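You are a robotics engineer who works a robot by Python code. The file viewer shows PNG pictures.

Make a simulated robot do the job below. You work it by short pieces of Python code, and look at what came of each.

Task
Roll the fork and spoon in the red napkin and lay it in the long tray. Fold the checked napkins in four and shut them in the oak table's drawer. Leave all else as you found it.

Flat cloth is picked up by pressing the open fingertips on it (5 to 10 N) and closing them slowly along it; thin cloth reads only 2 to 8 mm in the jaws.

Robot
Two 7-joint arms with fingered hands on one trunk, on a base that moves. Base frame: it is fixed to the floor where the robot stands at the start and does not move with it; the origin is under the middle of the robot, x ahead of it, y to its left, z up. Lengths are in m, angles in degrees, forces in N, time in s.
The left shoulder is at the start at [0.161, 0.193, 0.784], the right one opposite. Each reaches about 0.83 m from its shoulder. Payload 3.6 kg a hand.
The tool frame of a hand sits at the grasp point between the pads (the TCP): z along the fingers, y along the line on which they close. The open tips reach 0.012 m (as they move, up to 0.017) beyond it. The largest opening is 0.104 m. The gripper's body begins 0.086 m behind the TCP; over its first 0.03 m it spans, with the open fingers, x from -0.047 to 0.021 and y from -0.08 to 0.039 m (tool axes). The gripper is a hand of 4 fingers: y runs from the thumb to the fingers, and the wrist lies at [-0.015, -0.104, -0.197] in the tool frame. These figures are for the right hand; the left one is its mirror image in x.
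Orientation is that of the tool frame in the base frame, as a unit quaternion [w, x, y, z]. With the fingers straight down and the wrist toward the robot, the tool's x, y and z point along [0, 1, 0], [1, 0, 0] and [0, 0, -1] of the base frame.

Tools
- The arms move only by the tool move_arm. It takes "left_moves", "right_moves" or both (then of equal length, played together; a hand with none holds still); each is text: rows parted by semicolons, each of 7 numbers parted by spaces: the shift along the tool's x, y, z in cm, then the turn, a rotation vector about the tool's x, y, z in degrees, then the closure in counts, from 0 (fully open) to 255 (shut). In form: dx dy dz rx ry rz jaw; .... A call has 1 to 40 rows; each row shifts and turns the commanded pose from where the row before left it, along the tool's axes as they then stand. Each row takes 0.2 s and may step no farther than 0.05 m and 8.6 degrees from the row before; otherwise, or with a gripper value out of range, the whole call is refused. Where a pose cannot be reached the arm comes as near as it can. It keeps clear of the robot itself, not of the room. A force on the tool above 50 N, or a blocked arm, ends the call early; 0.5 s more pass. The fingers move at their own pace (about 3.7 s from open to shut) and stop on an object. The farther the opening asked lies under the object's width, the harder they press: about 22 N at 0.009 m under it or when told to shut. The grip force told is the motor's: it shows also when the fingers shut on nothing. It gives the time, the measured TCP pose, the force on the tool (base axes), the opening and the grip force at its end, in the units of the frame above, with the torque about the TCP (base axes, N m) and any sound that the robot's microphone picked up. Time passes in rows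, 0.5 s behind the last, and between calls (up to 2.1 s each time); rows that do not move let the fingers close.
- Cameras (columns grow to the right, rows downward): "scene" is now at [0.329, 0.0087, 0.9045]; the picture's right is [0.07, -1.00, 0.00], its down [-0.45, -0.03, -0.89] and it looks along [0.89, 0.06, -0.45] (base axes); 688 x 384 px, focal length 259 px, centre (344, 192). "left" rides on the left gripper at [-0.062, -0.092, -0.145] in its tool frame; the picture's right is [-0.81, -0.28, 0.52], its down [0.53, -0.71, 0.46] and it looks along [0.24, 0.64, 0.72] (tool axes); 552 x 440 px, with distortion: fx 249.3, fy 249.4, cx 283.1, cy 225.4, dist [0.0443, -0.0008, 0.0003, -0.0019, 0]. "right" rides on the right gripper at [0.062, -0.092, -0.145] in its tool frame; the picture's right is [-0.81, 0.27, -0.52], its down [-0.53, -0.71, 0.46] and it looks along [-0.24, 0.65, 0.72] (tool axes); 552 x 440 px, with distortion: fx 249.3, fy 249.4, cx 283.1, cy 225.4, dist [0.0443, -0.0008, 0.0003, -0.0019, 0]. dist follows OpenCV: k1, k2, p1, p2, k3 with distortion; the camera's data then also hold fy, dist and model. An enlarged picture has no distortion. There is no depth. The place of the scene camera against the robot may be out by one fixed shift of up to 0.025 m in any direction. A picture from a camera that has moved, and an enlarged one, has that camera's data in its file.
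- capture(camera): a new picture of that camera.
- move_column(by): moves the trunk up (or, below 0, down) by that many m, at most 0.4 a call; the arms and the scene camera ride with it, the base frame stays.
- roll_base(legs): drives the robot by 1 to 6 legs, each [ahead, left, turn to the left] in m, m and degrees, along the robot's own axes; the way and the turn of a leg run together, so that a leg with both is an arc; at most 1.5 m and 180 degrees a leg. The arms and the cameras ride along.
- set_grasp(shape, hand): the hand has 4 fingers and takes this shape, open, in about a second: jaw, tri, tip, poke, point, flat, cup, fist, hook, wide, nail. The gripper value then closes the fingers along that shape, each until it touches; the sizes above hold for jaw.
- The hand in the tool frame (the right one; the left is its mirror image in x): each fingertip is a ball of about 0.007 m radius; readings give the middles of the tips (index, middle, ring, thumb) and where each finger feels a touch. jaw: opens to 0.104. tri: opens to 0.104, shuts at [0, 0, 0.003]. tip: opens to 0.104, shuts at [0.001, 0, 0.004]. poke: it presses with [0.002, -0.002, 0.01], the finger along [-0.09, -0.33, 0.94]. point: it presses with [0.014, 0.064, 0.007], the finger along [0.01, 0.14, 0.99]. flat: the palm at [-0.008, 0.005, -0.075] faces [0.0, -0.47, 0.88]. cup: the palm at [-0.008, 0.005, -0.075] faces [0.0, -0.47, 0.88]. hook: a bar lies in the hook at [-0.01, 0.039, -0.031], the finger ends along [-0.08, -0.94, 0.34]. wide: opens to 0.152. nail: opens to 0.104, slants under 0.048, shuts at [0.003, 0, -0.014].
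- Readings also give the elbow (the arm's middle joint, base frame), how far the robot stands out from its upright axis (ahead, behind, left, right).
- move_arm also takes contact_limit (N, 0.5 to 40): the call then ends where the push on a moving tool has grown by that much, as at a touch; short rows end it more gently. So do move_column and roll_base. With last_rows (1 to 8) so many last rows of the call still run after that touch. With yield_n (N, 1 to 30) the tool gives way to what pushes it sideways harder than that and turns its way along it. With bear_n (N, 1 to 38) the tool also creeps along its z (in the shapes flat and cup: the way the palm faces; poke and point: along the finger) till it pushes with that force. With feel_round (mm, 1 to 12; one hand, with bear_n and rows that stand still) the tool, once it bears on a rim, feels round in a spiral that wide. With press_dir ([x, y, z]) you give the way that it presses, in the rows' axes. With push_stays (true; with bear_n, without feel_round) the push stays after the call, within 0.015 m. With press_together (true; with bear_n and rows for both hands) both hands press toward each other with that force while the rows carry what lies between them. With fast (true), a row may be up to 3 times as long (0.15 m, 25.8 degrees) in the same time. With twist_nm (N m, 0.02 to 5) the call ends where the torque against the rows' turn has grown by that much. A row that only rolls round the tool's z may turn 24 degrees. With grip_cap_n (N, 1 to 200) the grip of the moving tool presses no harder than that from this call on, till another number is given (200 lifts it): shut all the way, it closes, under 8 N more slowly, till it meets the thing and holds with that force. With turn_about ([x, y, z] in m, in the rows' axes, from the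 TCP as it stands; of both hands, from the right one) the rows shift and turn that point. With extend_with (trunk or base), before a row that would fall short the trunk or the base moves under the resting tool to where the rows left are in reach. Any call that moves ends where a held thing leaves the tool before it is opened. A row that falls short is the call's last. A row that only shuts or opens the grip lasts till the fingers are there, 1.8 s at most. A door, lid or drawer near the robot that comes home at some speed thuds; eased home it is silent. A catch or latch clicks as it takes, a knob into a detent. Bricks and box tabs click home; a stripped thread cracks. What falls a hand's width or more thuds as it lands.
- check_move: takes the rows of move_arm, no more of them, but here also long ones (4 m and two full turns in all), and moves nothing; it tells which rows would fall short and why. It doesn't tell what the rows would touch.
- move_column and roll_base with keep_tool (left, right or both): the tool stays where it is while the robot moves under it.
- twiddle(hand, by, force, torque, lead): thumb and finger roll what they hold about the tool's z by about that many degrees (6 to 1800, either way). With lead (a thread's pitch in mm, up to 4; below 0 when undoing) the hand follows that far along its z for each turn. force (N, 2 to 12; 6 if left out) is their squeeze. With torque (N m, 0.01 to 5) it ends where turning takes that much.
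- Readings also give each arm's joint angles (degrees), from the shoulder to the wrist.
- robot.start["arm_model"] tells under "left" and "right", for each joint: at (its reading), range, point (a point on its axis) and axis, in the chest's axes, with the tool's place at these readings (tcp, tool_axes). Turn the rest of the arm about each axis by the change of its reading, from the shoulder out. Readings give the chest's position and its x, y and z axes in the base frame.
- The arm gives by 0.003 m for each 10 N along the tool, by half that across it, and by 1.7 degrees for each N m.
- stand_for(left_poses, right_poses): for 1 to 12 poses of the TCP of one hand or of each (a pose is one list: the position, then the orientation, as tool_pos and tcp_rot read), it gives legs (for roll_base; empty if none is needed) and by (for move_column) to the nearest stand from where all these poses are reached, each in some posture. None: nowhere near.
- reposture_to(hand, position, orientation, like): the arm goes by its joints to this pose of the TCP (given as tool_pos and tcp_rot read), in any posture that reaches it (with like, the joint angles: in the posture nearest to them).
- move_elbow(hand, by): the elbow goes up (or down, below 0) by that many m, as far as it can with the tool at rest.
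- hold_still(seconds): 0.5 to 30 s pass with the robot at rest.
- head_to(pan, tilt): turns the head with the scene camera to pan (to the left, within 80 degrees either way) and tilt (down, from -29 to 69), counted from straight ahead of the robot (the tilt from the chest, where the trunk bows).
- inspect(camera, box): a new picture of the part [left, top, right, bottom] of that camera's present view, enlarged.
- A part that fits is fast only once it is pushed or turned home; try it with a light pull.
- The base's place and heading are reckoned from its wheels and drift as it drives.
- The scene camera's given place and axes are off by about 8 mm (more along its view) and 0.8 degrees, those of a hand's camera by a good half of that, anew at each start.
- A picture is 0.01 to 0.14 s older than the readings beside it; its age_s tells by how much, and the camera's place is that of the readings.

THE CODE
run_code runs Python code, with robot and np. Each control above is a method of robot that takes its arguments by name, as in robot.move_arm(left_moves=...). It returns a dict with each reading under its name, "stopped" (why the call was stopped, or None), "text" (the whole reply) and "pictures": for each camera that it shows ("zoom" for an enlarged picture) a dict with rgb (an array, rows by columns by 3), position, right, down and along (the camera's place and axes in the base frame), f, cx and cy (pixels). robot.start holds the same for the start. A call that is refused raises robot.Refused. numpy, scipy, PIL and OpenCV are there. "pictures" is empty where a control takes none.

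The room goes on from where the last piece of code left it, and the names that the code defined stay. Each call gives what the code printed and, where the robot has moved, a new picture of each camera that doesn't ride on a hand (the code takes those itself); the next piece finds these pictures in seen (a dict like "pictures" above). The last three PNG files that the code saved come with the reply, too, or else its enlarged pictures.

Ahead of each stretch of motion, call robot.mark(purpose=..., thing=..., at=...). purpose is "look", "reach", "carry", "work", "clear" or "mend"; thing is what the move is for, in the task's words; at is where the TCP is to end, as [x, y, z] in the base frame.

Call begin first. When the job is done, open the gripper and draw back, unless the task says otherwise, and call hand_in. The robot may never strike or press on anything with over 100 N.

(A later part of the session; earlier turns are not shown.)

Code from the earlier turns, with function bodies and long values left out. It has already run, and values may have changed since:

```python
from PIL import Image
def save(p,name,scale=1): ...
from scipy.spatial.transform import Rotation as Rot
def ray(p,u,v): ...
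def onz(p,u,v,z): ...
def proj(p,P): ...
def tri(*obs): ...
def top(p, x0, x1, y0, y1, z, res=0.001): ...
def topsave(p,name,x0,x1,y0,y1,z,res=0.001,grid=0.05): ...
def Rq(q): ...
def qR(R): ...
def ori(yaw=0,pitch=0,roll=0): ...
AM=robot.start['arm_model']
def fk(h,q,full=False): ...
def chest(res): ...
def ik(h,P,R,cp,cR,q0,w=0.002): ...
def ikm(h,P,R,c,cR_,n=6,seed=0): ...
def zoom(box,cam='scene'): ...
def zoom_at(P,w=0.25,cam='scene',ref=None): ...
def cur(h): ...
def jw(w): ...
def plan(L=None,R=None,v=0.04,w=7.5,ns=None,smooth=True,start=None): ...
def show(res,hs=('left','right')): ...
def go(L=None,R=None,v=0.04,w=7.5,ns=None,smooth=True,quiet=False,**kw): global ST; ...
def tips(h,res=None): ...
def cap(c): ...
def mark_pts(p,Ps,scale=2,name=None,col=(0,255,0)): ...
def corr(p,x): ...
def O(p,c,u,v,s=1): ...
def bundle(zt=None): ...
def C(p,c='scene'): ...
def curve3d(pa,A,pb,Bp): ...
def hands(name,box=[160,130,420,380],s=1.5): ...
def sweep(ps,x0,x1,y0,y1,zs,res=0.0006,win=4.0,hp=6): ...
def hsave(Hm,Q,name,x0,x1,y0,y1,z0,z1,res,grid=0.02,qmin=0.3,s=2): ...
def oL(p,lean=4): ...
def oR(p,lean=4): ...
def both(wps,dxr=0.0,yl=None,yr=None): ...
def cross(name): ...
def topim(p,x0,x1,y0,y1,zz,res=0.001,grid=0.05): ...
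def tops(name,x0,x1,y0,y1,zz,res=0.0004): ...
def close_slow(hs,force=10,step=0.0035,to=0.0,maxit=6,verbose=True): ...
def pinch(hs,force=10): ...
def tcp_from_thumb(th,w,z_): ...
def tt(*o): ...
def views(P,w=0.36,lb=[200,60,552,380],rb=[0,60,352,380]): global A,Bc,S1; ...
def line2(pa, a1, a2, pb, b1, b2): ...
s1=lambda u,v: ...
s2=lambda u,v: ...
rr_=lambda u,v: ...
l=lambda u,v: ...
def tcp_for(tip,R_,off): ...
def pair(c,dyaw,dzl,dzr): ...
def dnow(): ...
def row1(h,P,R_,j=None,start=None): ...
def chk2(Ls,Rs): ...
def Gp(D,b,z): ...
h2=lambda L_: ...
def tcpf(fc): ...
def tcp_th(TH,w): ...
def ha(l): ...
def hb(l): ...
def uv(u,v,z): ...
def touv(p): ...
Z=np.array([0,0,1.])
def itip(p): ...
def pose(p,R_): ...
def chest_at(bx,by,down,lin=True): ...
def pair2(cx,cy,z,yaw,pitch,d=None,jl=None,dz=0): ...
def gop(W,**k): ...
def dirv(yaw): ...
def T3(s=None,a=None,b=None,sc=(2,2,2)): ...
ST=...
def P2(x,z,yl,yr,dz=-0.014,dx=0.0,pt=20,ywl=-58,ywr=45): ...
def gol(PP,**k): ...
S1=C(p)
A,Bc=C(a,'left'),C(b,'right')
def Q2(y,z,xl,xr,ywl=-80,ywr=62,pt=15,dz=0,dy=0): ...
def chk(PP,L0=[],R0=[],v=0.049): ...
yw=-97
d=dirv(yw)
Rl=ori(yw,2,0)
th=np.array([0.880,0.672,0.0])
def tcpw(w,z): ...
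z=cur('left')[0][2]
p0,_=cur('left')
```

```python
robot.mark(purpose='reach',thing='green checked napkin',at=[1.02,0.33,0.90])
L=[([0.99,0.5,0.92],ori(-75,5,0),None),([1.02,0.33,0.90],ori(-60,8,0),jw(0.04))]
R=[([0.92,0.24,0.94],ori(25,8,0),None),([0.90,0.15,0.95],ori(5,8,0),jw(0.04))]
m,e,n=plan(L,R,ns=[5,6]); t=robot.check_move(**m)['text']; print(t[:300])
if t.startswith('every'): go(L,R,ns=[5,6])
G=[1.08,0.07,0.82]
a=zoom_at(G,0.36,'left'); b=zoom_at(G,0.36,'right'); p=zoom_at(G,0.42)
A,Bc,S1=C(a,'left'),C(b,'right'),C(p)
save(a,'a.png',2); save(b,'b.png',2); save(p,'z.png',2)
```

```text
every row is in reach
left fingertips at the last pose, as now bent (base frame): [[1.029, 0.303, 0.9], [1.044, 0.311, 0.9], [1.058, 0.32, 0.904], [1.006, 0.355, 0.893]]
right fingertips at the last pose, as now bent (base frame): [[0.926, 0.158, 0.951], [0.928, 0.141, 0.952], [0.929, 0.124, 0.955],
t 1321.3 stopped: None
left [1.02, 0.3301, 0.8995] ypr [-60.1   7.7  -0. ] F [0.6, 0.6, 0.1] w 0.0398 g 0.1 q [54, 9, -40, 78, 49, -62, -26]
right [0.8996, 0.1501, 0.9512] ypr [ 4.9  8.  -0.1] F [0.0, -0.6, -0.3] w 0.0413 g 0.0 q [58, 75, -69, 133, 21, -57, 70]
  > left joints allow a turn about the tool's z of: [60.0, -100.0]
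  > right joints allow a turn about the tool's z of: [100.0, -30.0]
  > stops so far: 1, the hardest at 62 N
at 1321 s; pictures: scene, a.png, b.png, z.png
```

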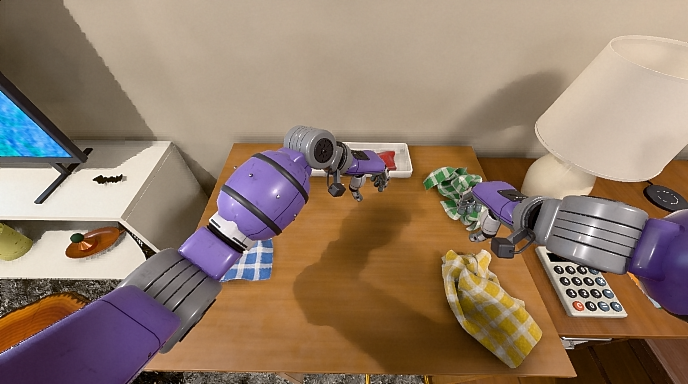

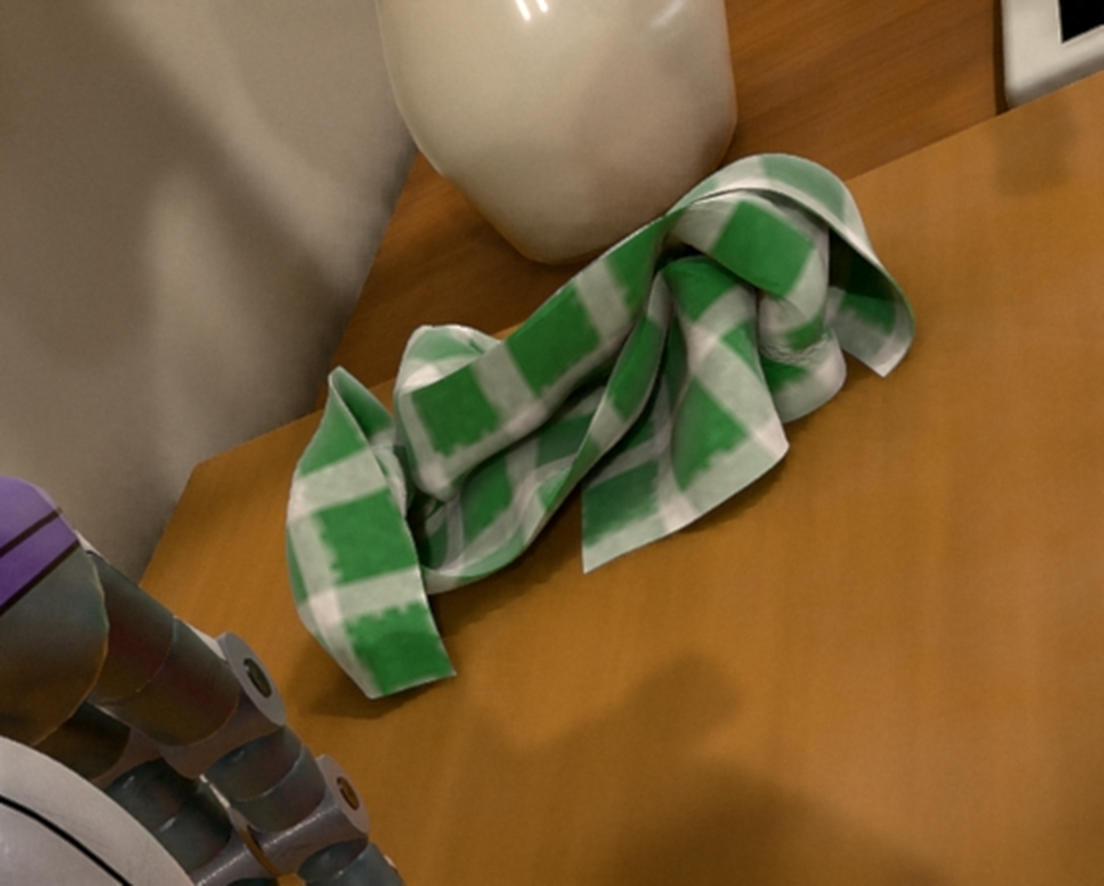

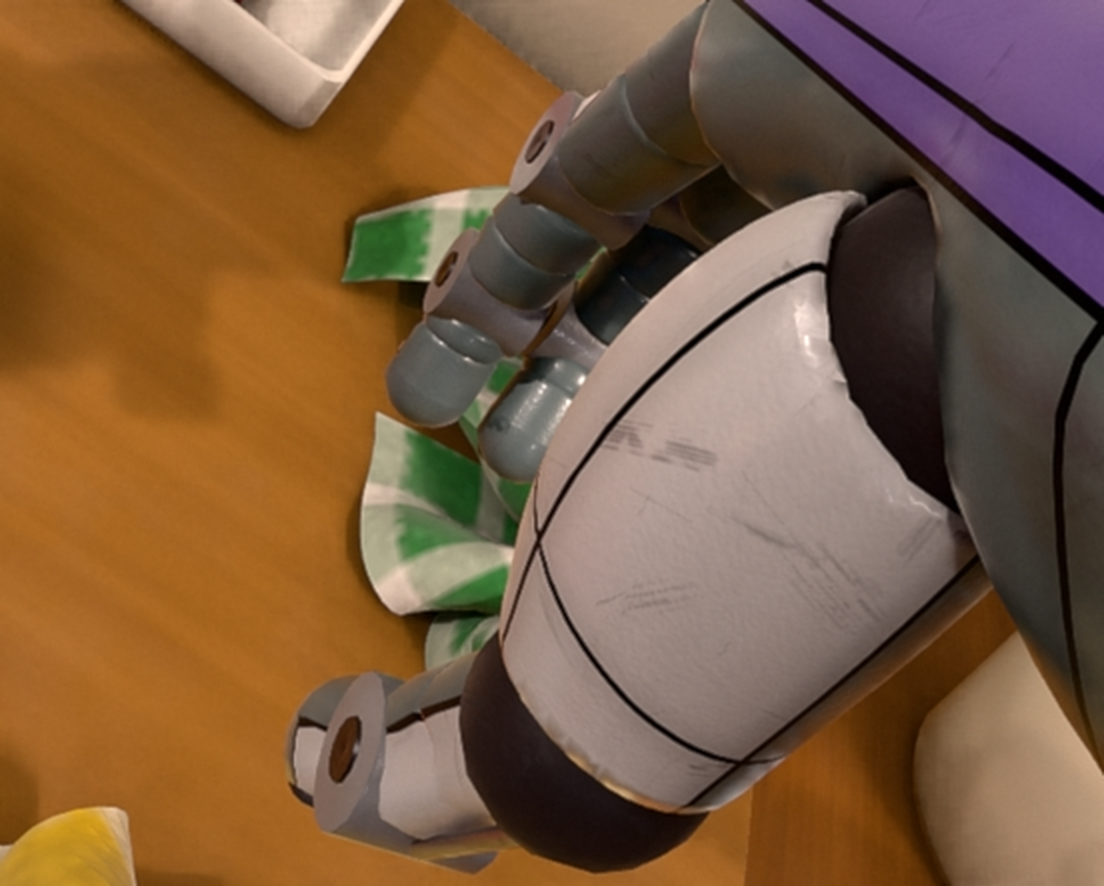

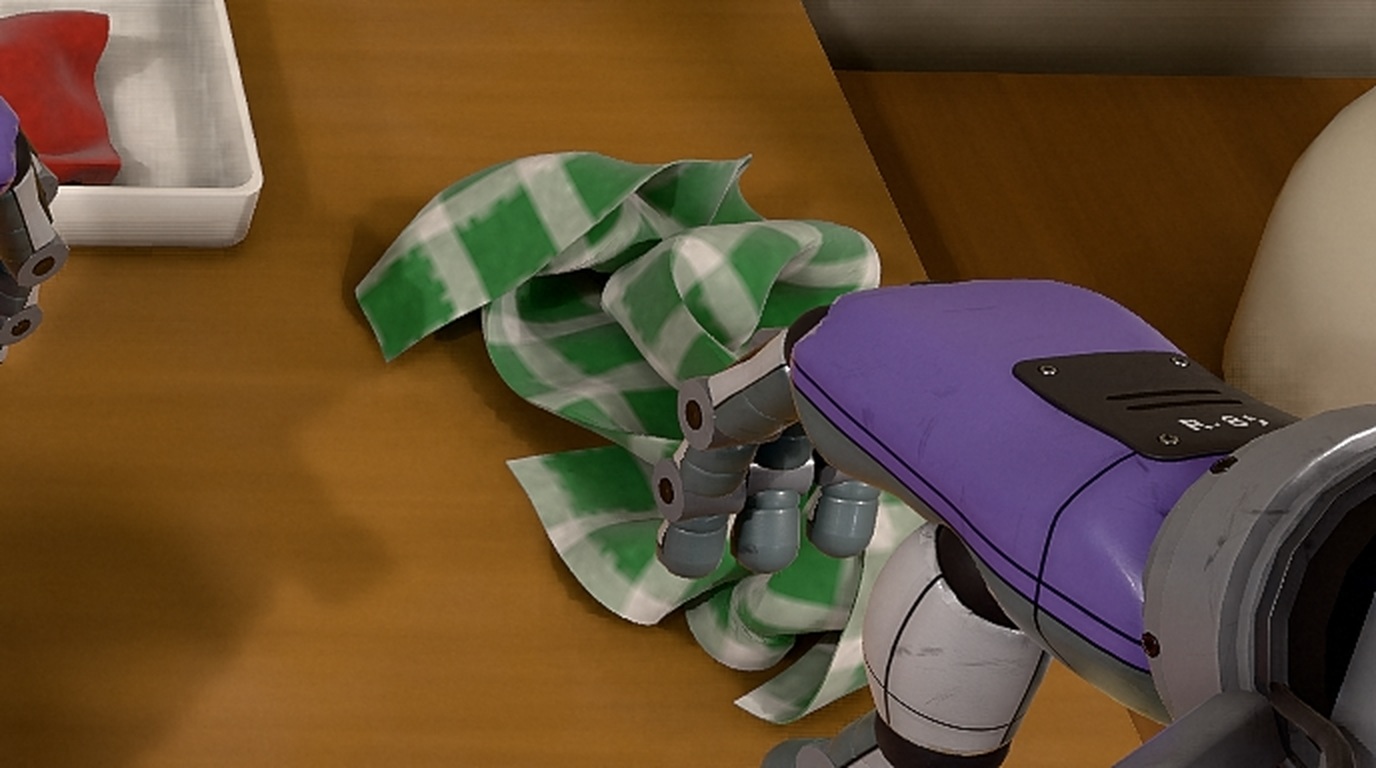

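```python
print('CC',T3((388,362),(455,675),(342,281)))
print('WC',T3((507,462),(585,572),(377,412)))
print('WW',T3((735,703),(884,376)))
print('WC white hem',T3((560,545),(675,532),(362,505)),T3((640,622),(788,447),(400,615)))
print('WC col hem',curve3d(S1,[(560/2,454/2),(610/2,446/2)],A,[(585/2,572/2),(583/2,485/2)]))
print('green check centre',T3((605,480),(620,505),(440,470)))
cp,cR=chest(ST)
for by,dz in [(0,0),(-0.14,0),(-0.14,-0.04)]:
    for yw in (-90,-105,-120):
        q,e1,e2=ik('left',np.array([1.048,0.105,0.8165]),ori(yw,0,0),cp+np.array([0,by,dz]),cR,ST['left_joint angles'])
        print(by,dz,yw,np.round(q),round(e1,4),round(e2,1))
```

```text
CC ([1.1076, 0.1515, 0.8002], [0.0013, 0.0006, 0.0009])
WC ([1.0663, 0.1225, 0.8006], [0.0015, 0.0008, 0.001])
WW ([0.978, 0.0793, 0.8022], [0.0006, 0.0006])
WC white hem ([1.0382, 0.1122, 0.7955], [0.0007, 0.0027, 0.0022]) ([1.0059, 0.0946, 0.8003], [0.0037, 0.0008, 0.003])
WC col hem [(array([1.0711, 0.1053, 0.798 ]), [0.0, 0.0]), (array([1.0732, 0.0895, 0.7995]), [0.0, 0.0])]
green check centre ([1.0585, 0.0959, 0.8018], [0.0004, 0.0004, 0.0007])
0 0 -90 [ 77. -21. -90.  22. 104. -33. -64.] 0.0651 13.8
0 0 -105 [ 78. -21. -90.  21. 109. -39. -81.] 0.0747 17.1
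0 0 -120 [ 79. -21. -90.  21. 111. -45. -94.] 0.0846 20.8
-0.14 0 -90 [ 76. -17. -56.  11.  82. -51. -81.] 0.0219 5.8
-0.14 0 -105 [ 77. -17. -56.  11.  82. -58. -94.] 0.0335 9.3
-0.14 0 -120 [  78.  -17.  -59.   11.   84.  -63. -105.] 0.0446 12.8
-0.14 -0.04 -90 [ 80. -18. -51.  11.  77. -57. -79.] 0.0133 3.7
-0.14 -0.04 -105 [ 81. -17. -58.  11.  86. -62. -91.] 0.0253 7.3
-0.14 -0.04 -120 [  82.  -17.  -62.   11.   89.  -68. -103.] 0.0367 10.9
at 1321 s; pictures: none, as the robot has not moved
```

```python
for yw in (-90,-100,-115):
    print(yw,robot.stand_for(left_poses=[pose([1.054,0.096,0.811],ori(yw,0,0)),pose([1.054,0.1,0.86],ori(yw,0,0))]))
# lowered chest model
def chest_at(bx,by,low):
    f=low/0.09
    tilt=np.radians(16.2+f*(28-16.2))
    return np.array([bx+0.0186+f*0.035,by,1.2774-f*0.095]),Rot.from_euler('y',tilt).as_matrix()
for by,low in [(0.25,0.09),(0.22,0.0),(0.22,0.05),(0.22,0.09),(0.19,0.0),(0.19,0.05)]:
    c,cR_=chest_at(0.4825,by,low)
    for yw in (-90,-105,-115):
        q,e1,e2=ik('left',np.array([1.054,0.096,0.811]),ori(yw,0,0),c,cR_,[60,0,-45,60,70,-60,-70])
        print(by,low,yw,np.round(q),round(e1,4),round(e2,1))
print(AM['left']['range'],AM['right']['range'])
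```

```text
-90 {'stopped': None, 'text': 'legs: [[-0.075, -0.375, 0.0], [0.0, 0.0, -60.0]]\nby: -0.2', 'legs': [[-0.075, -0.375, 0.0], [0.0, 0.0, -60.0]], 'by': -0.2, 'pictures': {}}
-100 {'stopped': None, 'text': 'legs: [[-0.075, -0.375, 0.0], [0.0, 0.0, -60.0]]\nby: -0.2', 'legs': [[-0.075, -0.375, 0.0], [0.0, 0.0, -60.0]], 'by': -0.2, 'pictures': {}}
-115 {'stopped': None, 'text': 'legs: [[-0.075, -0.375, 0.0], [0.0, 0.0, -60.0]]\nby: -0.2', 'legs': [[-0.075, -0.375, 0.0], [0.0, 0.0, -60.0]], 'by': -0.2, 'pictures': {}}
0.25 0.09 -90 [ 89. -13. -47.  32.  66. -68. -62.] 0.0 0.0
0.25 0.09 -105 [ 97. -20. -46.  11.  74. -71. -86.] 0.0074 2.3
0.25 0.09 -115 [ 98. -20. -51.  11.  80. -74. -94.] 0.0154 4.8
0.22 0.0 -90 [ 76. -15. -54.  11.  82. -52. -83.] 0.0221 5.9
0.22 0.0 -105 [ 77. -15. -52.  11.  80. -59. -96.] 0.0337 9.4
0.22 0.0 -115 [  77.  -16.  -54.   11.   81.  -62. -103.] 0.0411 11.7
0.22 0.05 -90 [ 87. -17. -42.  11.  69. -62. -79.] 0.0024 0.7
0.22 0.05 -105 [ 87. -17. -35.  11.  63. -69. -92.] 0.0146 4.4
0.22 0.05 -115 [  87.  -18.  -32.   11.   60.  -73. -100.] 0.0224 6.8
0.22 0.09 -90 [ 85.  -7. -46.  42.  66. -71. -60.] 0.0 0.0
0.22 0.09 -105 [ 97. -17. -45.  11.  74. -74. -88.] 0.0021 0.6
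0.22 0.09 -115 [ 97. -18. -48.  11.  77. -77. -96.] 0.01 3.1
0.19 0.0 -90 [ 76. -13. -54.  11.  83. -55. -85.] 0.0168 4.6
0.19 0.0 -105 [ 77. -13. -51.  11.  80. -61. -98.] 0.0285 8.1
0.19 0.0 -115 [  78.  -13.  -59.   11.   86.  -64. -105.] 0.0359 10.4
0.19 0.05 -90 [ 82.  -9. -45.  26.  70. -66. -74.] 0.0 0.0
0.19 0.05 -105 [ 87. -15. -37.  11.  66. -71. -94.] 0.0098 3.0
0.19 0.05 -115 [  88.  -15.  -39.   11.   67.  -75. -102.] 0.0176 5.4
[[-66.0, 170.0], [-23.0, 147.0], [-147.0, 147.0], [2.0, 144.0], [-164.0, 164.0], [-115.0, 115.0], [-172.0, 172.0]] [[-66.0, 170.0], [-23.0, 147.0], [-147.0, 147.0], [2.0, 144.0], [-164.0, 164.0], [-115.0, 115.0], [-172.0, 172.0]]
at 1321 s; pictures: scene
```

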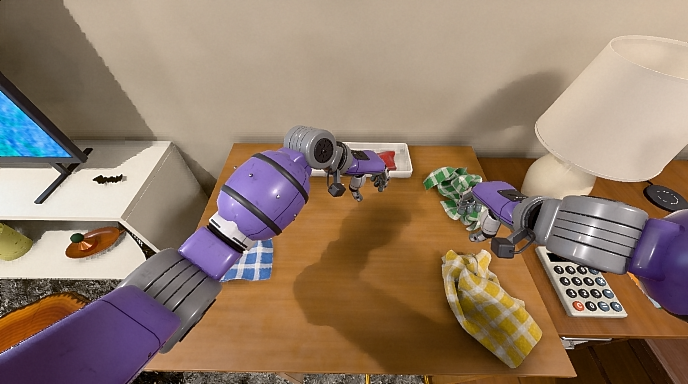

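```python
print('loop',curve3d(S1,[(u/2,v/2) for u,v in [(484,330),(520,393),(570,420),(620,445),(650,462)]],A,[(u/2,v/2) for u,v in [(428,592),(490,575),(540,535),(590,465),(635,410),(660,350),(665,290)]]))
print('stripe x',T3((640,520),(665,470)),T3((645,612),(775,445),(405,600)))
robot.mark(purpose='reach',thing='green checked napkin',at=[1.04,0.14,0.87])
go([([1.0,0.34,0.985],ori(-70,8,0),None)],[([0.87,0.22,1.03],ori(25,10,0),None)],ns=[5],quiet=True)
ST=robot.roll_base(legs=[[0,-0.165,0]]); print(ST['stopped'],ST['robot x, y, heading'] if 'robot x, y, heading' in ST else ST['text'][-500:])
ST=robot.move_column(by=-0.09); show(ST); print(chest(ST))
```

```text
loop [(array([1.1086, 0.1253, 0.8144]), [0.0001, 0.0001]), (array([1.0822, 0.1203, 0.815 ]), [0.0, 0.0]), (array([1.0709, 0.1077, 0.8156]), [0.0, 0.0]), (array([1.0557, 0.0985, 0.8226]), [0.0001, 0.0001]), (array([1.0463, 0.0933, 0.8264]), [0.0, 0.0])]
stripe x ([1.0424, 0.0896, 0.8034], [0.0007, 0.0007]) ([1.0086, 0.0946, 0.8027], [0.0024, 0.0006, 0.0019])
None [0.488, 0.2244, 0.1]
t 1327.2 stopped: None
left [1.0004, 0.1771, 0.8964] ypr [-69.7   8.2   0.5] F [0.6, 0.6, 0.1] w 0.0398 g 0.0 q [70, 16, -40, 98, 58, -76, -21]
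right [0.8538, 0.056, 0.874] ypr [24.8  0.7  4.1] F [0.0, -0.8, -0.5] w 0.0413 g 0.0 q [57, 75, -52, 144, 41, -58, 48]
  > stops so far: 1, the hardest at 62 N
  > the right hand was carried 0.017 m aside
(array([0.5368, 0.2233, 1.1806]), array([[ 0.8839, -0.0044,  0.4677],
       [ 0.0038,  1.    ,  0.0021],
       [-0.4677,  0.    ,  0.8839]]))
at 1327 s; pictures: scene
```

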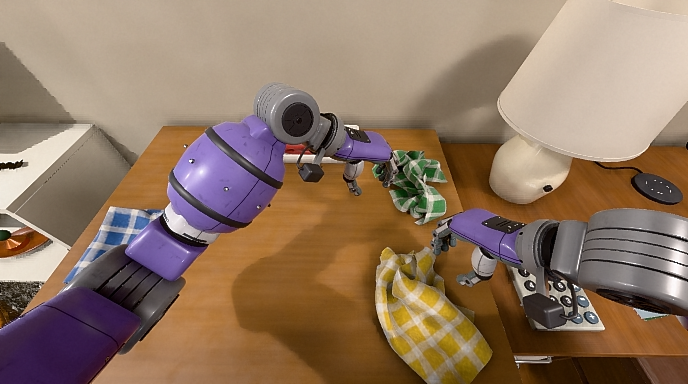

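```python
robot.mark(purpose='reach',thing='green checked napkin',at=[1.055,0.16,0.83])
L=[([1.04,0.175,0.87],ori(-85,4,0),None),([1.058,0.165,0.828],ori(-96,1,0),jw(0.036))]
R=[([0.875,0.05,0.895],ori(22,4,2),None),([0.89,0.045,0.905],ori(20,5,0),None)]
m,e,n=plan(L,R,ns=[4,4]); t=robot.check_move(**m)['text']; print(t[:300])
if t.startswith('every'): go(L,R,ns=[4,4])
G=[1.06,0.10,0.81]
a=zoom_at(G,0.25,'left'); b=zoom_at(G,0.25,'right'); p=zoom_at(G,0.35)
A,Bc,S1=C(a,'left'),C(b,'right'),C(p)
save(a,'a.png',2); save(b,'b.png',2); save(p,'z.png',2)
```

```text
every row is in reach
left fingertips at the last pose, as now bent (base frame): [[1.049, 0.139, 0.823], [1.066, 0.137, 0.823], [1.082, 0.135, 0.827], [1.061, 0.193, 0.823]]
right fingertips at the last pose, as now bent (base frame): [[0.913, 0.061, 0.902], [0.919, 0.045, 0.903], [0.925, 0.028, 0.
t 1329.9 stopped: None
left [1.058, 0.1656, 0.827] ypr [-96.    0.9   0. ] F [0.7, 0.8, 0.6] w 0.0365 g 0.0 q [85, 1, -45, 49, 72, -79, -67]
right [0.8904, 0.0452, 0.9042] ypr [20.1  4.8 -0.1] F [0.0, -0.4, -0.1] w 0.0413 g 0.1 q [60, 72, -48, 144, 38, -65, 51]
  > left joints allow a turn about the tool's z of: [10.0, -160.0]
  > right joints allow a turn about the tool's z of: [0.0, -230.0]
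  > stops so far: 1, the hardest at 62 N
at 1330 s; pictures: scene, a.png, b.png, z.png
```

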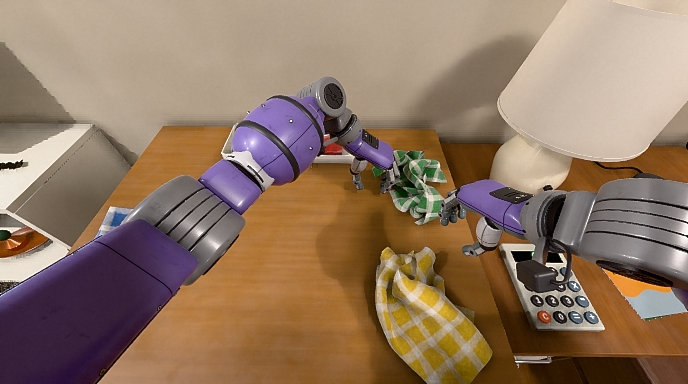

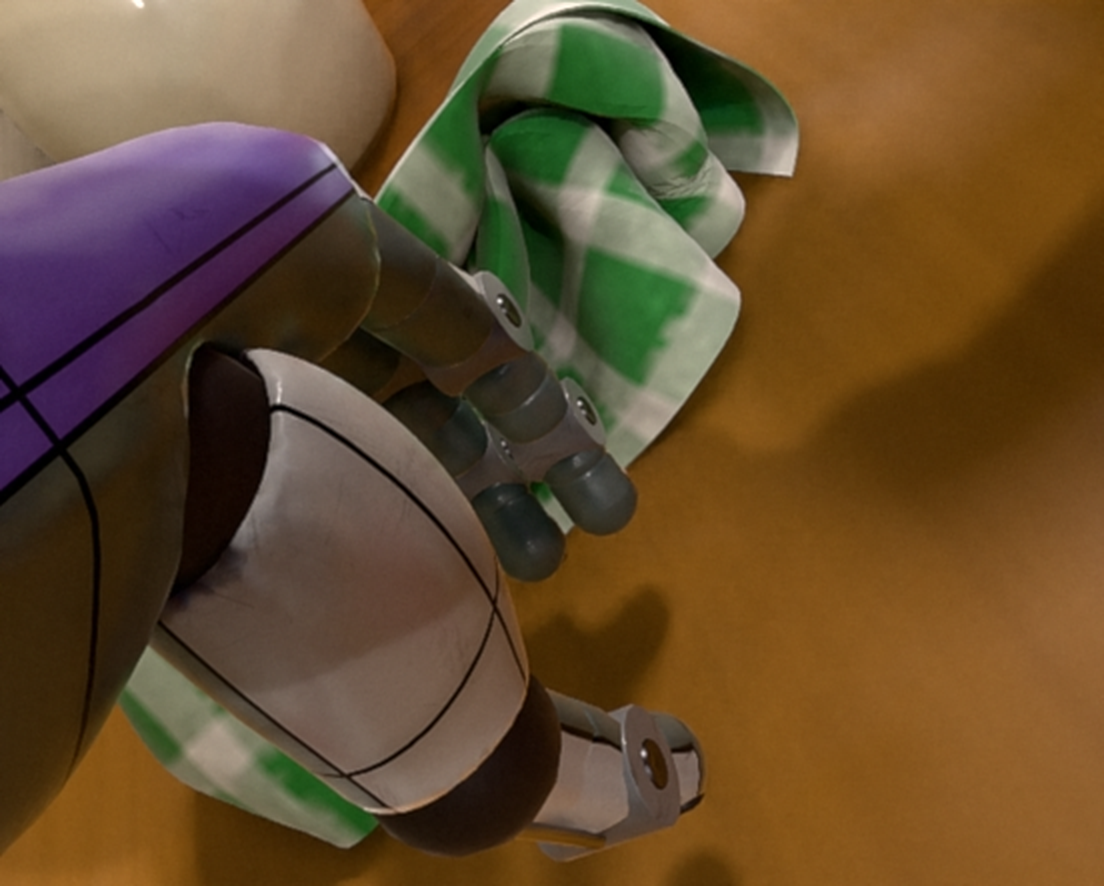

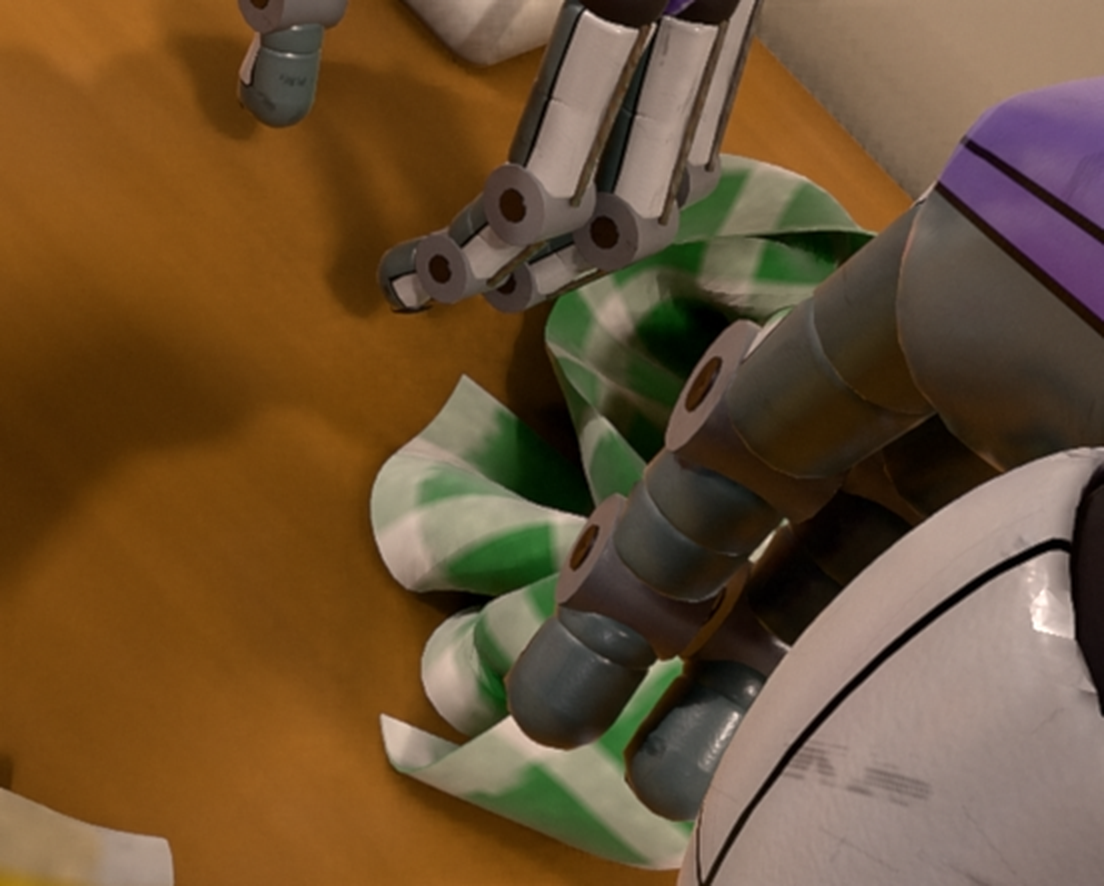

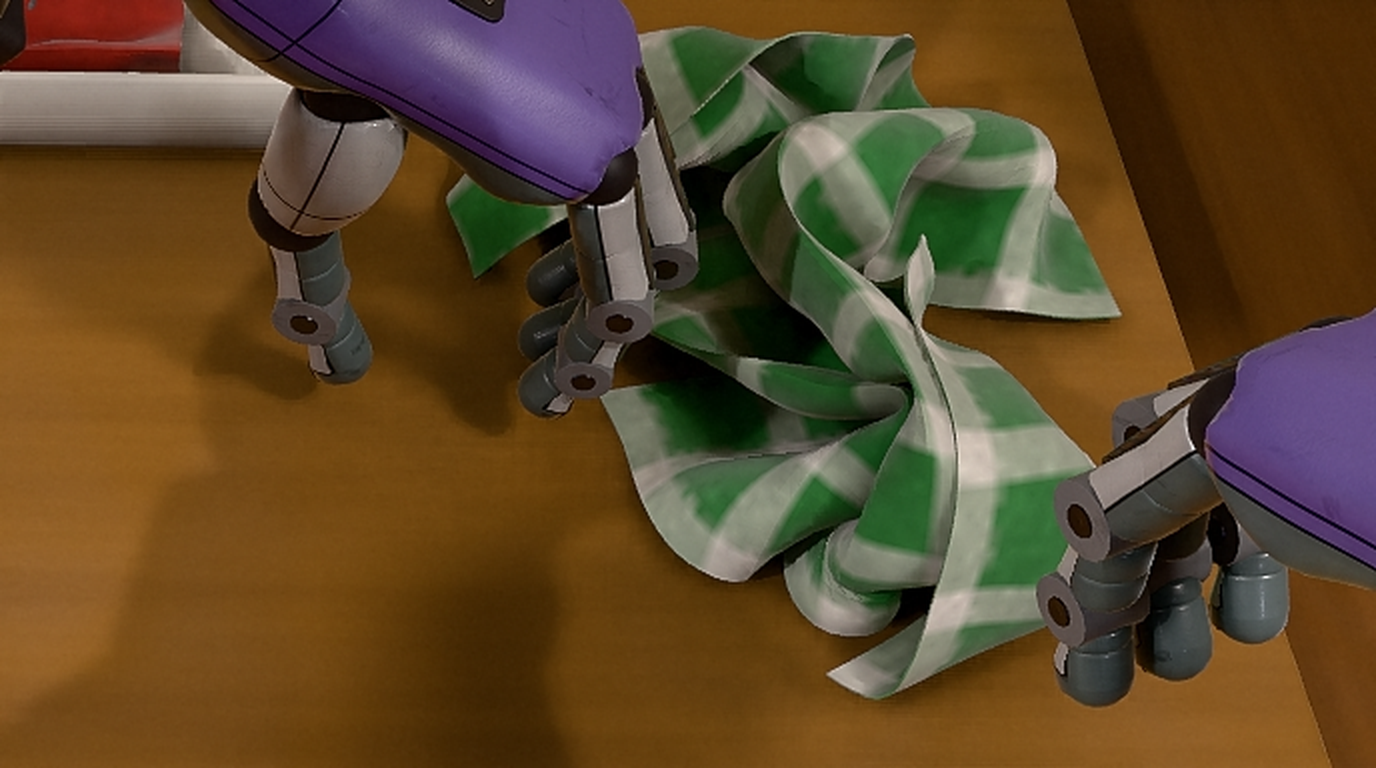

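```python
print('WC',T3((601,395),None,(464,375)),onz(Bc,464/2,375/2,0.802),onz(S1,601/2,395/2,0.802))
print('WW',T3((827,675),(794,176),(380,714)))
print('flat',[np.round(onz(S1,u/2,v/2,0.802),4).tolist() for u,v in [(720,378),(640,478),(770,440),(700,462)]])
print('loop',curve3d(S1,[(u/2,v/2) for u,v in [(660,335),(730,378),(790,408)]],Bc,[(u/2,v/2) for u,v in [(560,300),(546,345),(570,410),(595,500)]]))
print('ridge',T3((730,580),(740,295),(385,560)),T3((815,465),(580,200)))
print(tips('left'))
```

```text
WC ([1.0665, 0.1224, 0.8007], [0.0006, 0.0006]) [1.0656 0.1219 0.802 ] [1.0647 0.1231 0.802 ]
WW ([0.9797, 0.0773, 0.7997], [0.0005, 0.0002, 0.0003])
flat [[1.0707, 0.091, 0.802], [1.0371, 0.1161, 0.802], [1.0497, 0.081, 0.802], [1.0424, 0.1001, 0.802]]
loop [(array([1.0627, 0.1119, 0.8283]), [0.0, 0.0]), (array([1.0217, 0.1058, 0.8599]), [0.0, 0.0]), (array([0.991 , 0.1021, 0.8863]), [0.0, 0.0])]
ridge ([1.0061, 0.0986, 0.8019], [0.0011, 0.0005, 0.0008]) ([1.0193, 0.0801, 0.8333], [0.002, 0.002])
[[1.0493 0.1411 0.8232]
 [1.0665 0.1398 0.8232]
 [1.0819 0.1373 0.8273]
 [1.0605 0.1913 0.8235]]
at 1330 s; pictures: none, as the robot has not moved
```

```python
robot.mark(purpose='reach',thing='green checked napkin',at=[1.055,0.094,0.816])
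L=[([1.057,0.145,0.8175],ori(-96,0,0),jw(0.033)),([1.055,0.094,0.8165],ori(-97,0,0),None)]
m,e,n=plan(L,None,ns=[3,7]); t=robot.check_move(**m)['text']; print(t[:300])
if t.startswith('every'): go(L,None,ns=[3,7])
def look3(G,w=0.25,ws=0.35):
    global A,Bc,S1
    a=zoom_at(G,w,'left'); b=zoom_at(G,w,'right'); p=zoom_at(G,ws)
    A,Bc,S1=C(a,'left'),C(b,'right'),C(p)
    H=min(a['rgb'].shape[0],b['rgb'].shape[0])
    im=Image.fromarray(np.hstack([a['rgb'][:H],b['rgb'][:H]]).astype('uint8')); im.resize((int(im.width*1.5),int(im.height*1.5)),Image.LANCZOS).save('h.png')
    save(p,'z.png',2)
def T(s=None,a=None,b=None):
    return T3(s,a,None if b is None else (b[0]-828,b[1]),sc=(2,1.5,1.5))
look3(G,0.2); print(tips('left'))
```

```text
every row is in reach
left fingertips at the last pose, as now bent (base frame): [[1.046, 0.07, 0.813], [1.063, 0.067, 0.813], [1.078, 0.065, 0.817], [1.058, 0.119, 0.814]]
t 1332.4 stopped: None
left [1.0547, 0.0937, 0.8161] ypr [-97.1   0.1  -0.3] F [0.8, 0.5, 0.3] w 0.0335 g 0.1 q [94, -10, -62, 29, 86, -69, -71]
  > left joints allow a turn about the tool's z of: [0.0, -130.0]
  > stops so far: 1, the hardest at 62 N
[[1.0455 0.0715 0.812 ]
 [1.0625 0.0685 0.8127]
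 [1.0783 0.0662 0.8163]
 [1.0583 0.1178 0.8131]]
at 1332 s; pictures: scene, h.png, z.png
```

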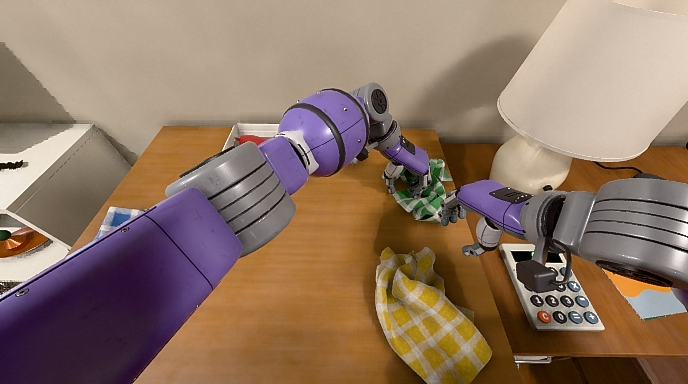

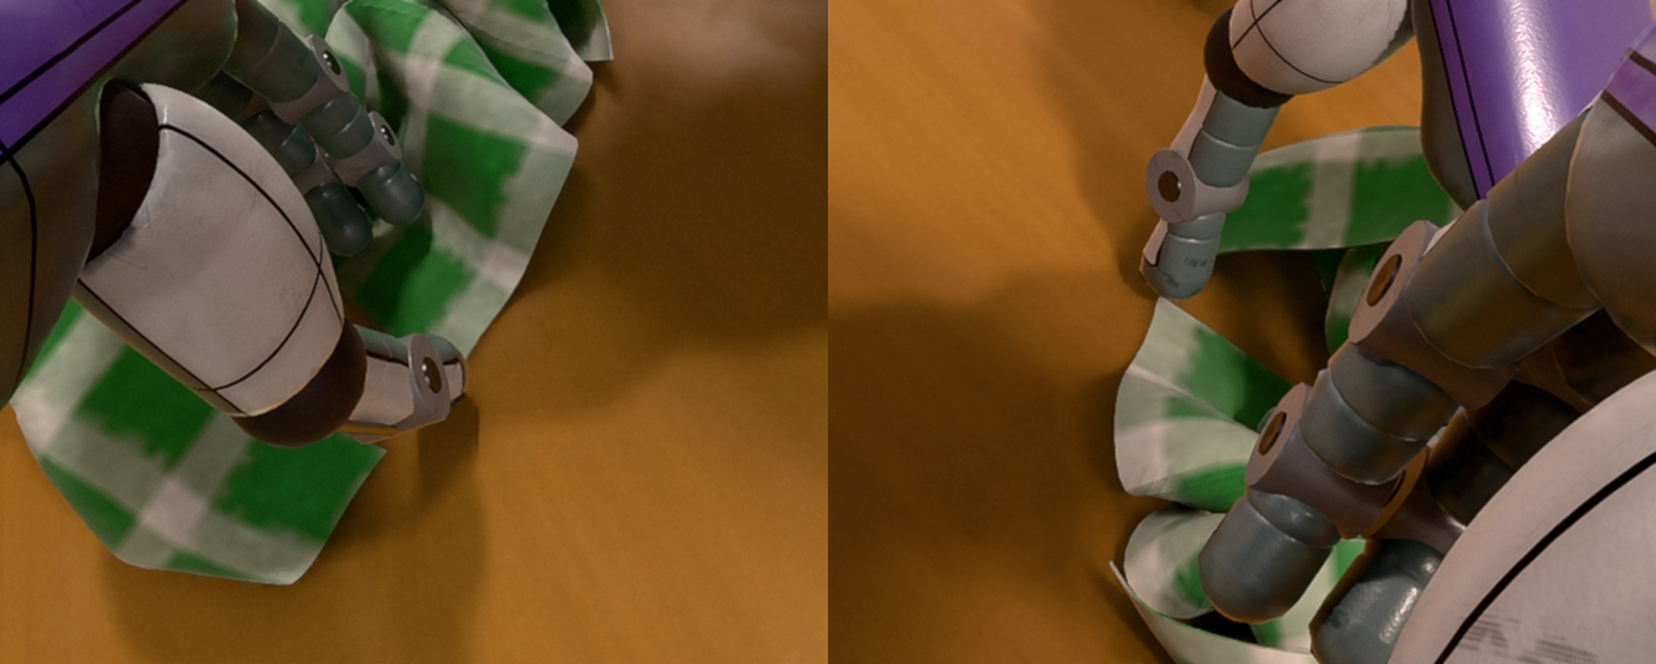

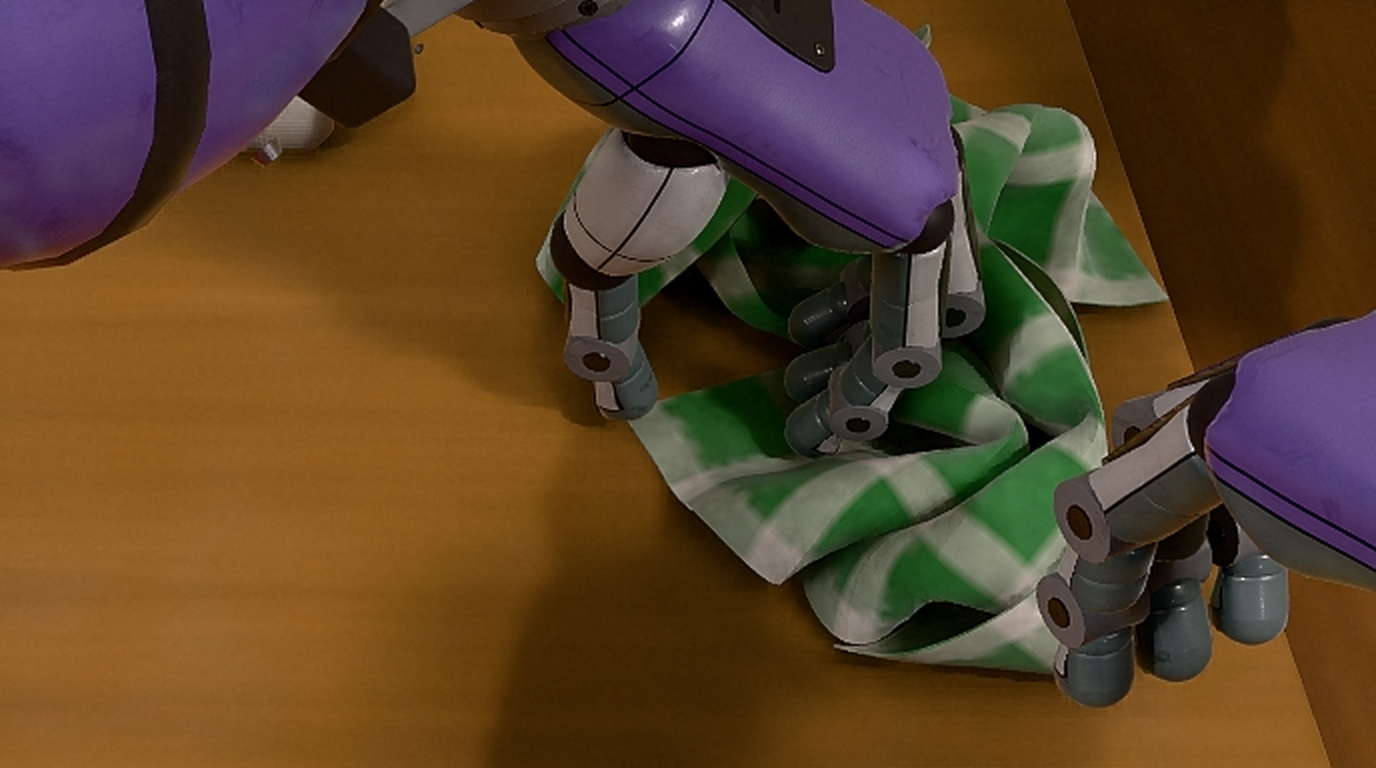

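```python
go([([1.0535,0.0895,0.8155],None,None)],None,ns=[2],quiet=True)
pinch(['left'],7)
pl,_=cur('left')
go([(pl+Z*0.011,None)],None,ns=[4],grip_cap_n=20,quiet=True)
robot.mark(purpose='work',thing='green checked napkin',at=[1.03,0.16,0.835])
go([([1.035,0.15,0.835],ori(-92,2,0))],None,ns=[6])
look3([1.04,0.11,0.82],0.28,0.4)
```

```text
t 1338.0 stopped: None
left [1.0541, 0.0887, 0.8104] ypr [-97.1   0.3  -0.3] F [0.3, 0.1, 8.7] w 0.0053 g 21.6 q [94, -12, -61, 25, 86, -68, -73]
  > left_mean force: [0.48, 0.04, 6.24]
  > right_mean force: [0.01, -0.43, -0.06]
  > left joints allow a turn about the tool's z of: [0.0, -110.0]
  > stops so far: 1, the hardest at 62 N
[[-0.0059, 0.007, 0.0021], [0.0112, 0.0045, 0.0003], [0.027, 0.0049, 0.0], [0.0002, 0.0011, -0.0009]]
t 1341.2 stopped: None
left [1.0347, 0.1504, 0.8346] ypr [-92.    1.9   0.3] F [0.3, 0.8, 0.3] w 0.0 g 3.2 q [93, 12, -73, 63, 93, -62, -52]
  > left joints allow a turn about the tool's z of: [30.0, -170.0]
  > stops so far: 1, the hardest at 62 N
at 1341 s; pictures: scene, h.png, z.png
```

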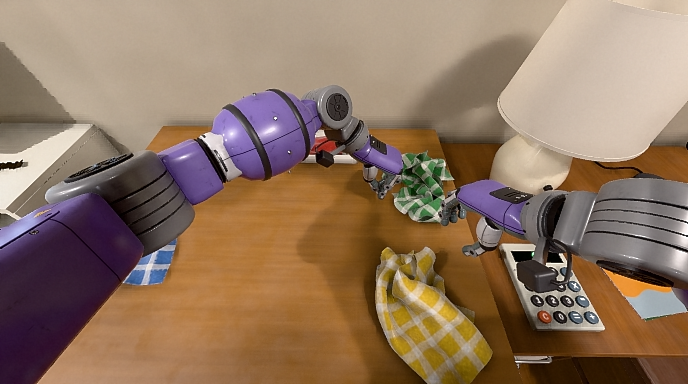

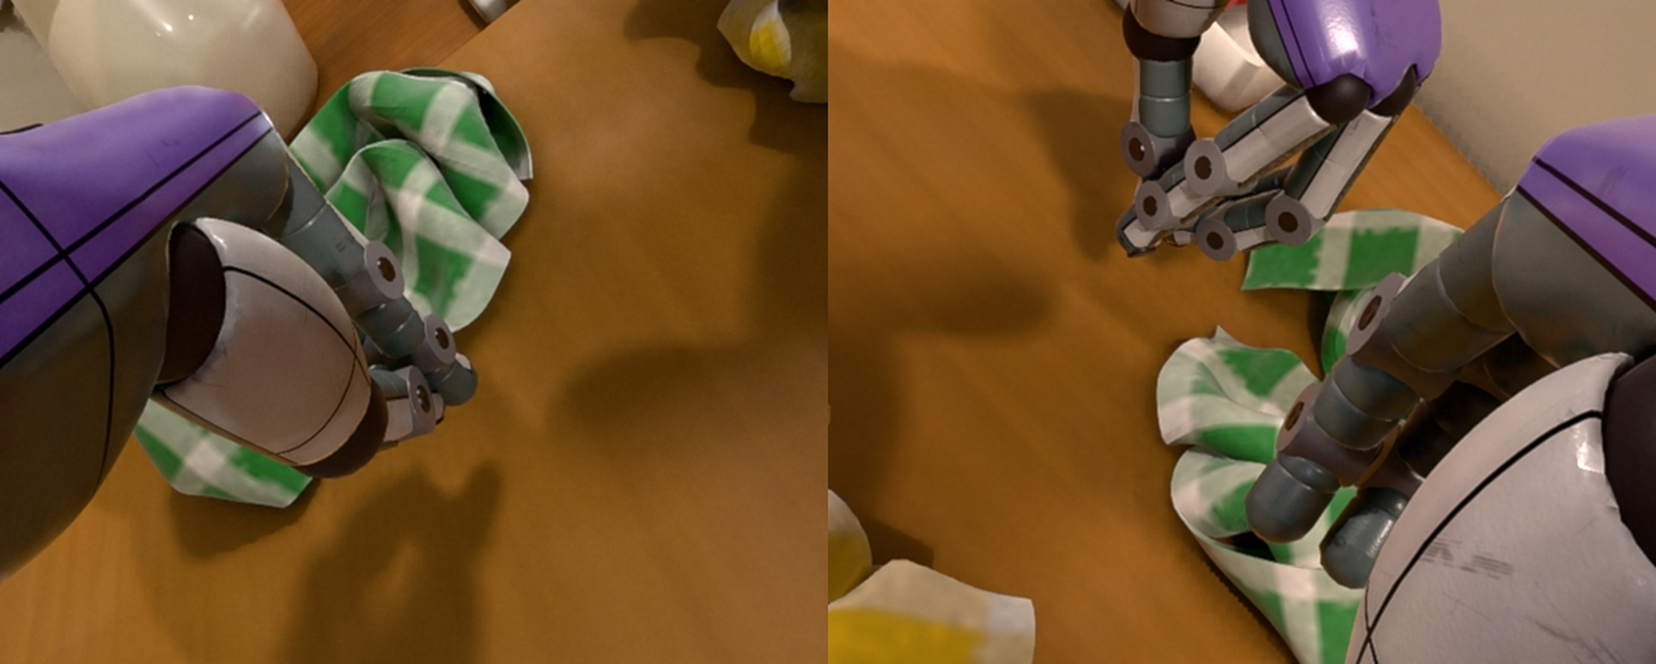

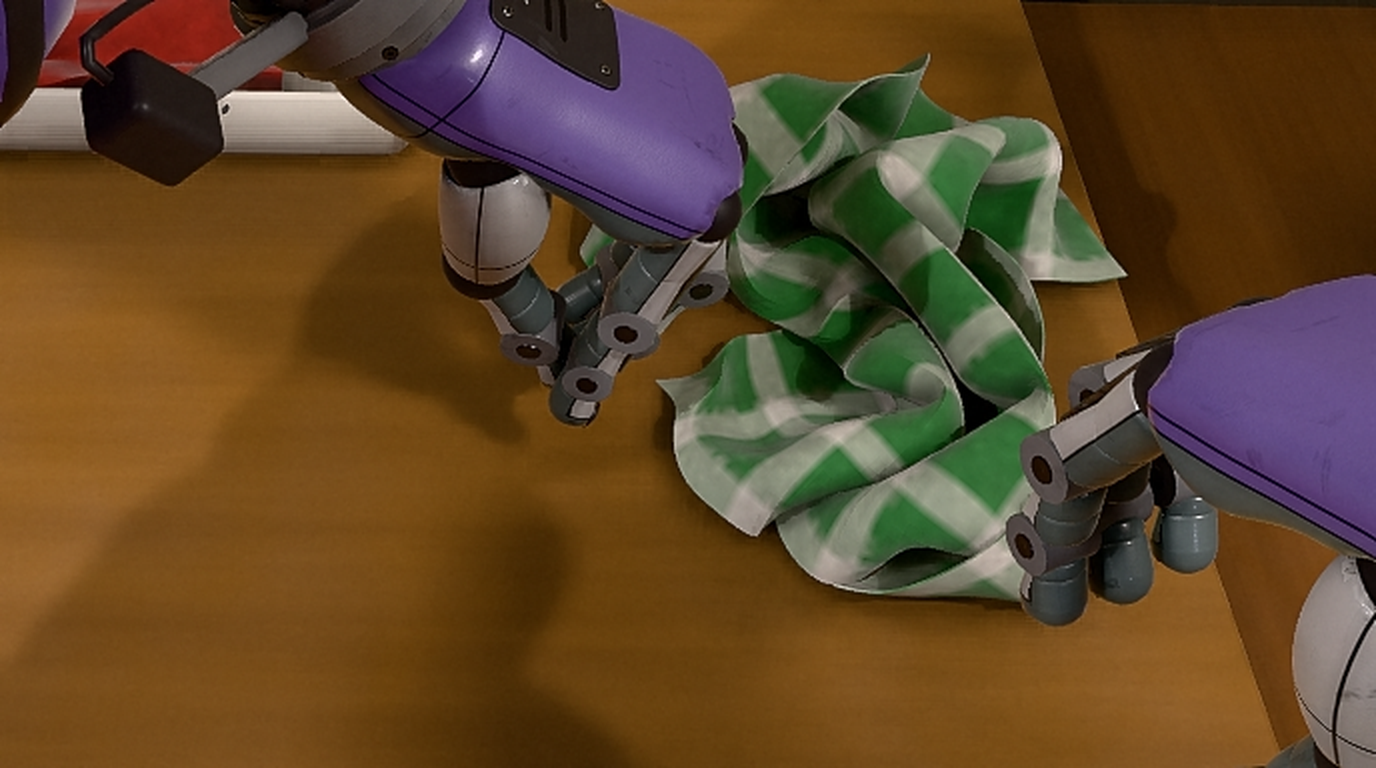

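```python
print('tip',T((656,380),None,(1218,325)))
print('far crest',T((745,335),None,(1292,350)))
print('near crest',T((675,440),(450,333),(1158,385)))
print('stripe x',T((775,412),None,(1250,400)))
print('peak',T((755,535),(510,252),(1167,443)))
print('loop',T((770,315),None,(1325,345)))
```

```text
tip ([1.0602, 0.1171, 0.7997], [0.0005, 0.0005])
far crest ([1.0668, 0.0914, 0.8121], [0.0007, 0.0007])
near crest ([1.0311, 0.1125, 0.7981], [0.0055, 0.0046, 0.0083])
stripe x ([1.0371, 0.0869, 0.8094], [0.0022, 0.0022])
peak ([1.0001, 0.0952, 0.802], [0.0007, 0.0003, 0.0005])
loop ([1.0673, 0.0848, 0.8224], [0.0005, 0.0005])
at 1341 s; pictures: none, as the robot has not moved
```

```python
robot.mark(purpose='mend',thing='green checked napkin',at=[1.05,0.085,0.816])
L=[([1.056,0.155,0.832],ori(-98,1,0),jw(0.044)),([1.055,0.125,0.826],ori(-100,0,0),None),([1.0495,0.085,0.824],ori(-100,0,0),None),([1.049,0.084,0.8165],None,None)]
m,e,n=plan(L,None,ns=[8,3,5,3]); t=robot.check_move(**m)['text']; print(t[:300])
if t.startswith('every'): go(L,None,ns=[8,3,5,3])
look3([1.05,0.09,0.81],0.2,0.3); print(tips('left'))
```

```text
every row is in reach
left fingertips at the last pose, as now bent (base frame): [[1.041, 0.084, 0.813], [1.06, 0.077, 0.813], [1.075, 0.074, 0.816], [1.051, 0.083, 0.817]]
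t 1345.5 stopped: None
left [1.0489, 0.0835, 0.817] ypr [-100.2    0.    -0.3] F [0.6, 0.6, 0.3] w 0.0414 g 0.0 q [99, -12, -79, 24, 106, -66, -76]
  > left joints allow a turn about the tool's z of: [0.0, -110.0]
  > stops so far: 1, the hardest at 62 N
[[1.0384 0.0565 0.8129]
 [1.0544 0.0527 0.8128]
 [1.0711 0.05   0.8169]
 [1.054  0.1131 0.8126]]
at 1345 s; pictures: scene, h.png, z.png
```

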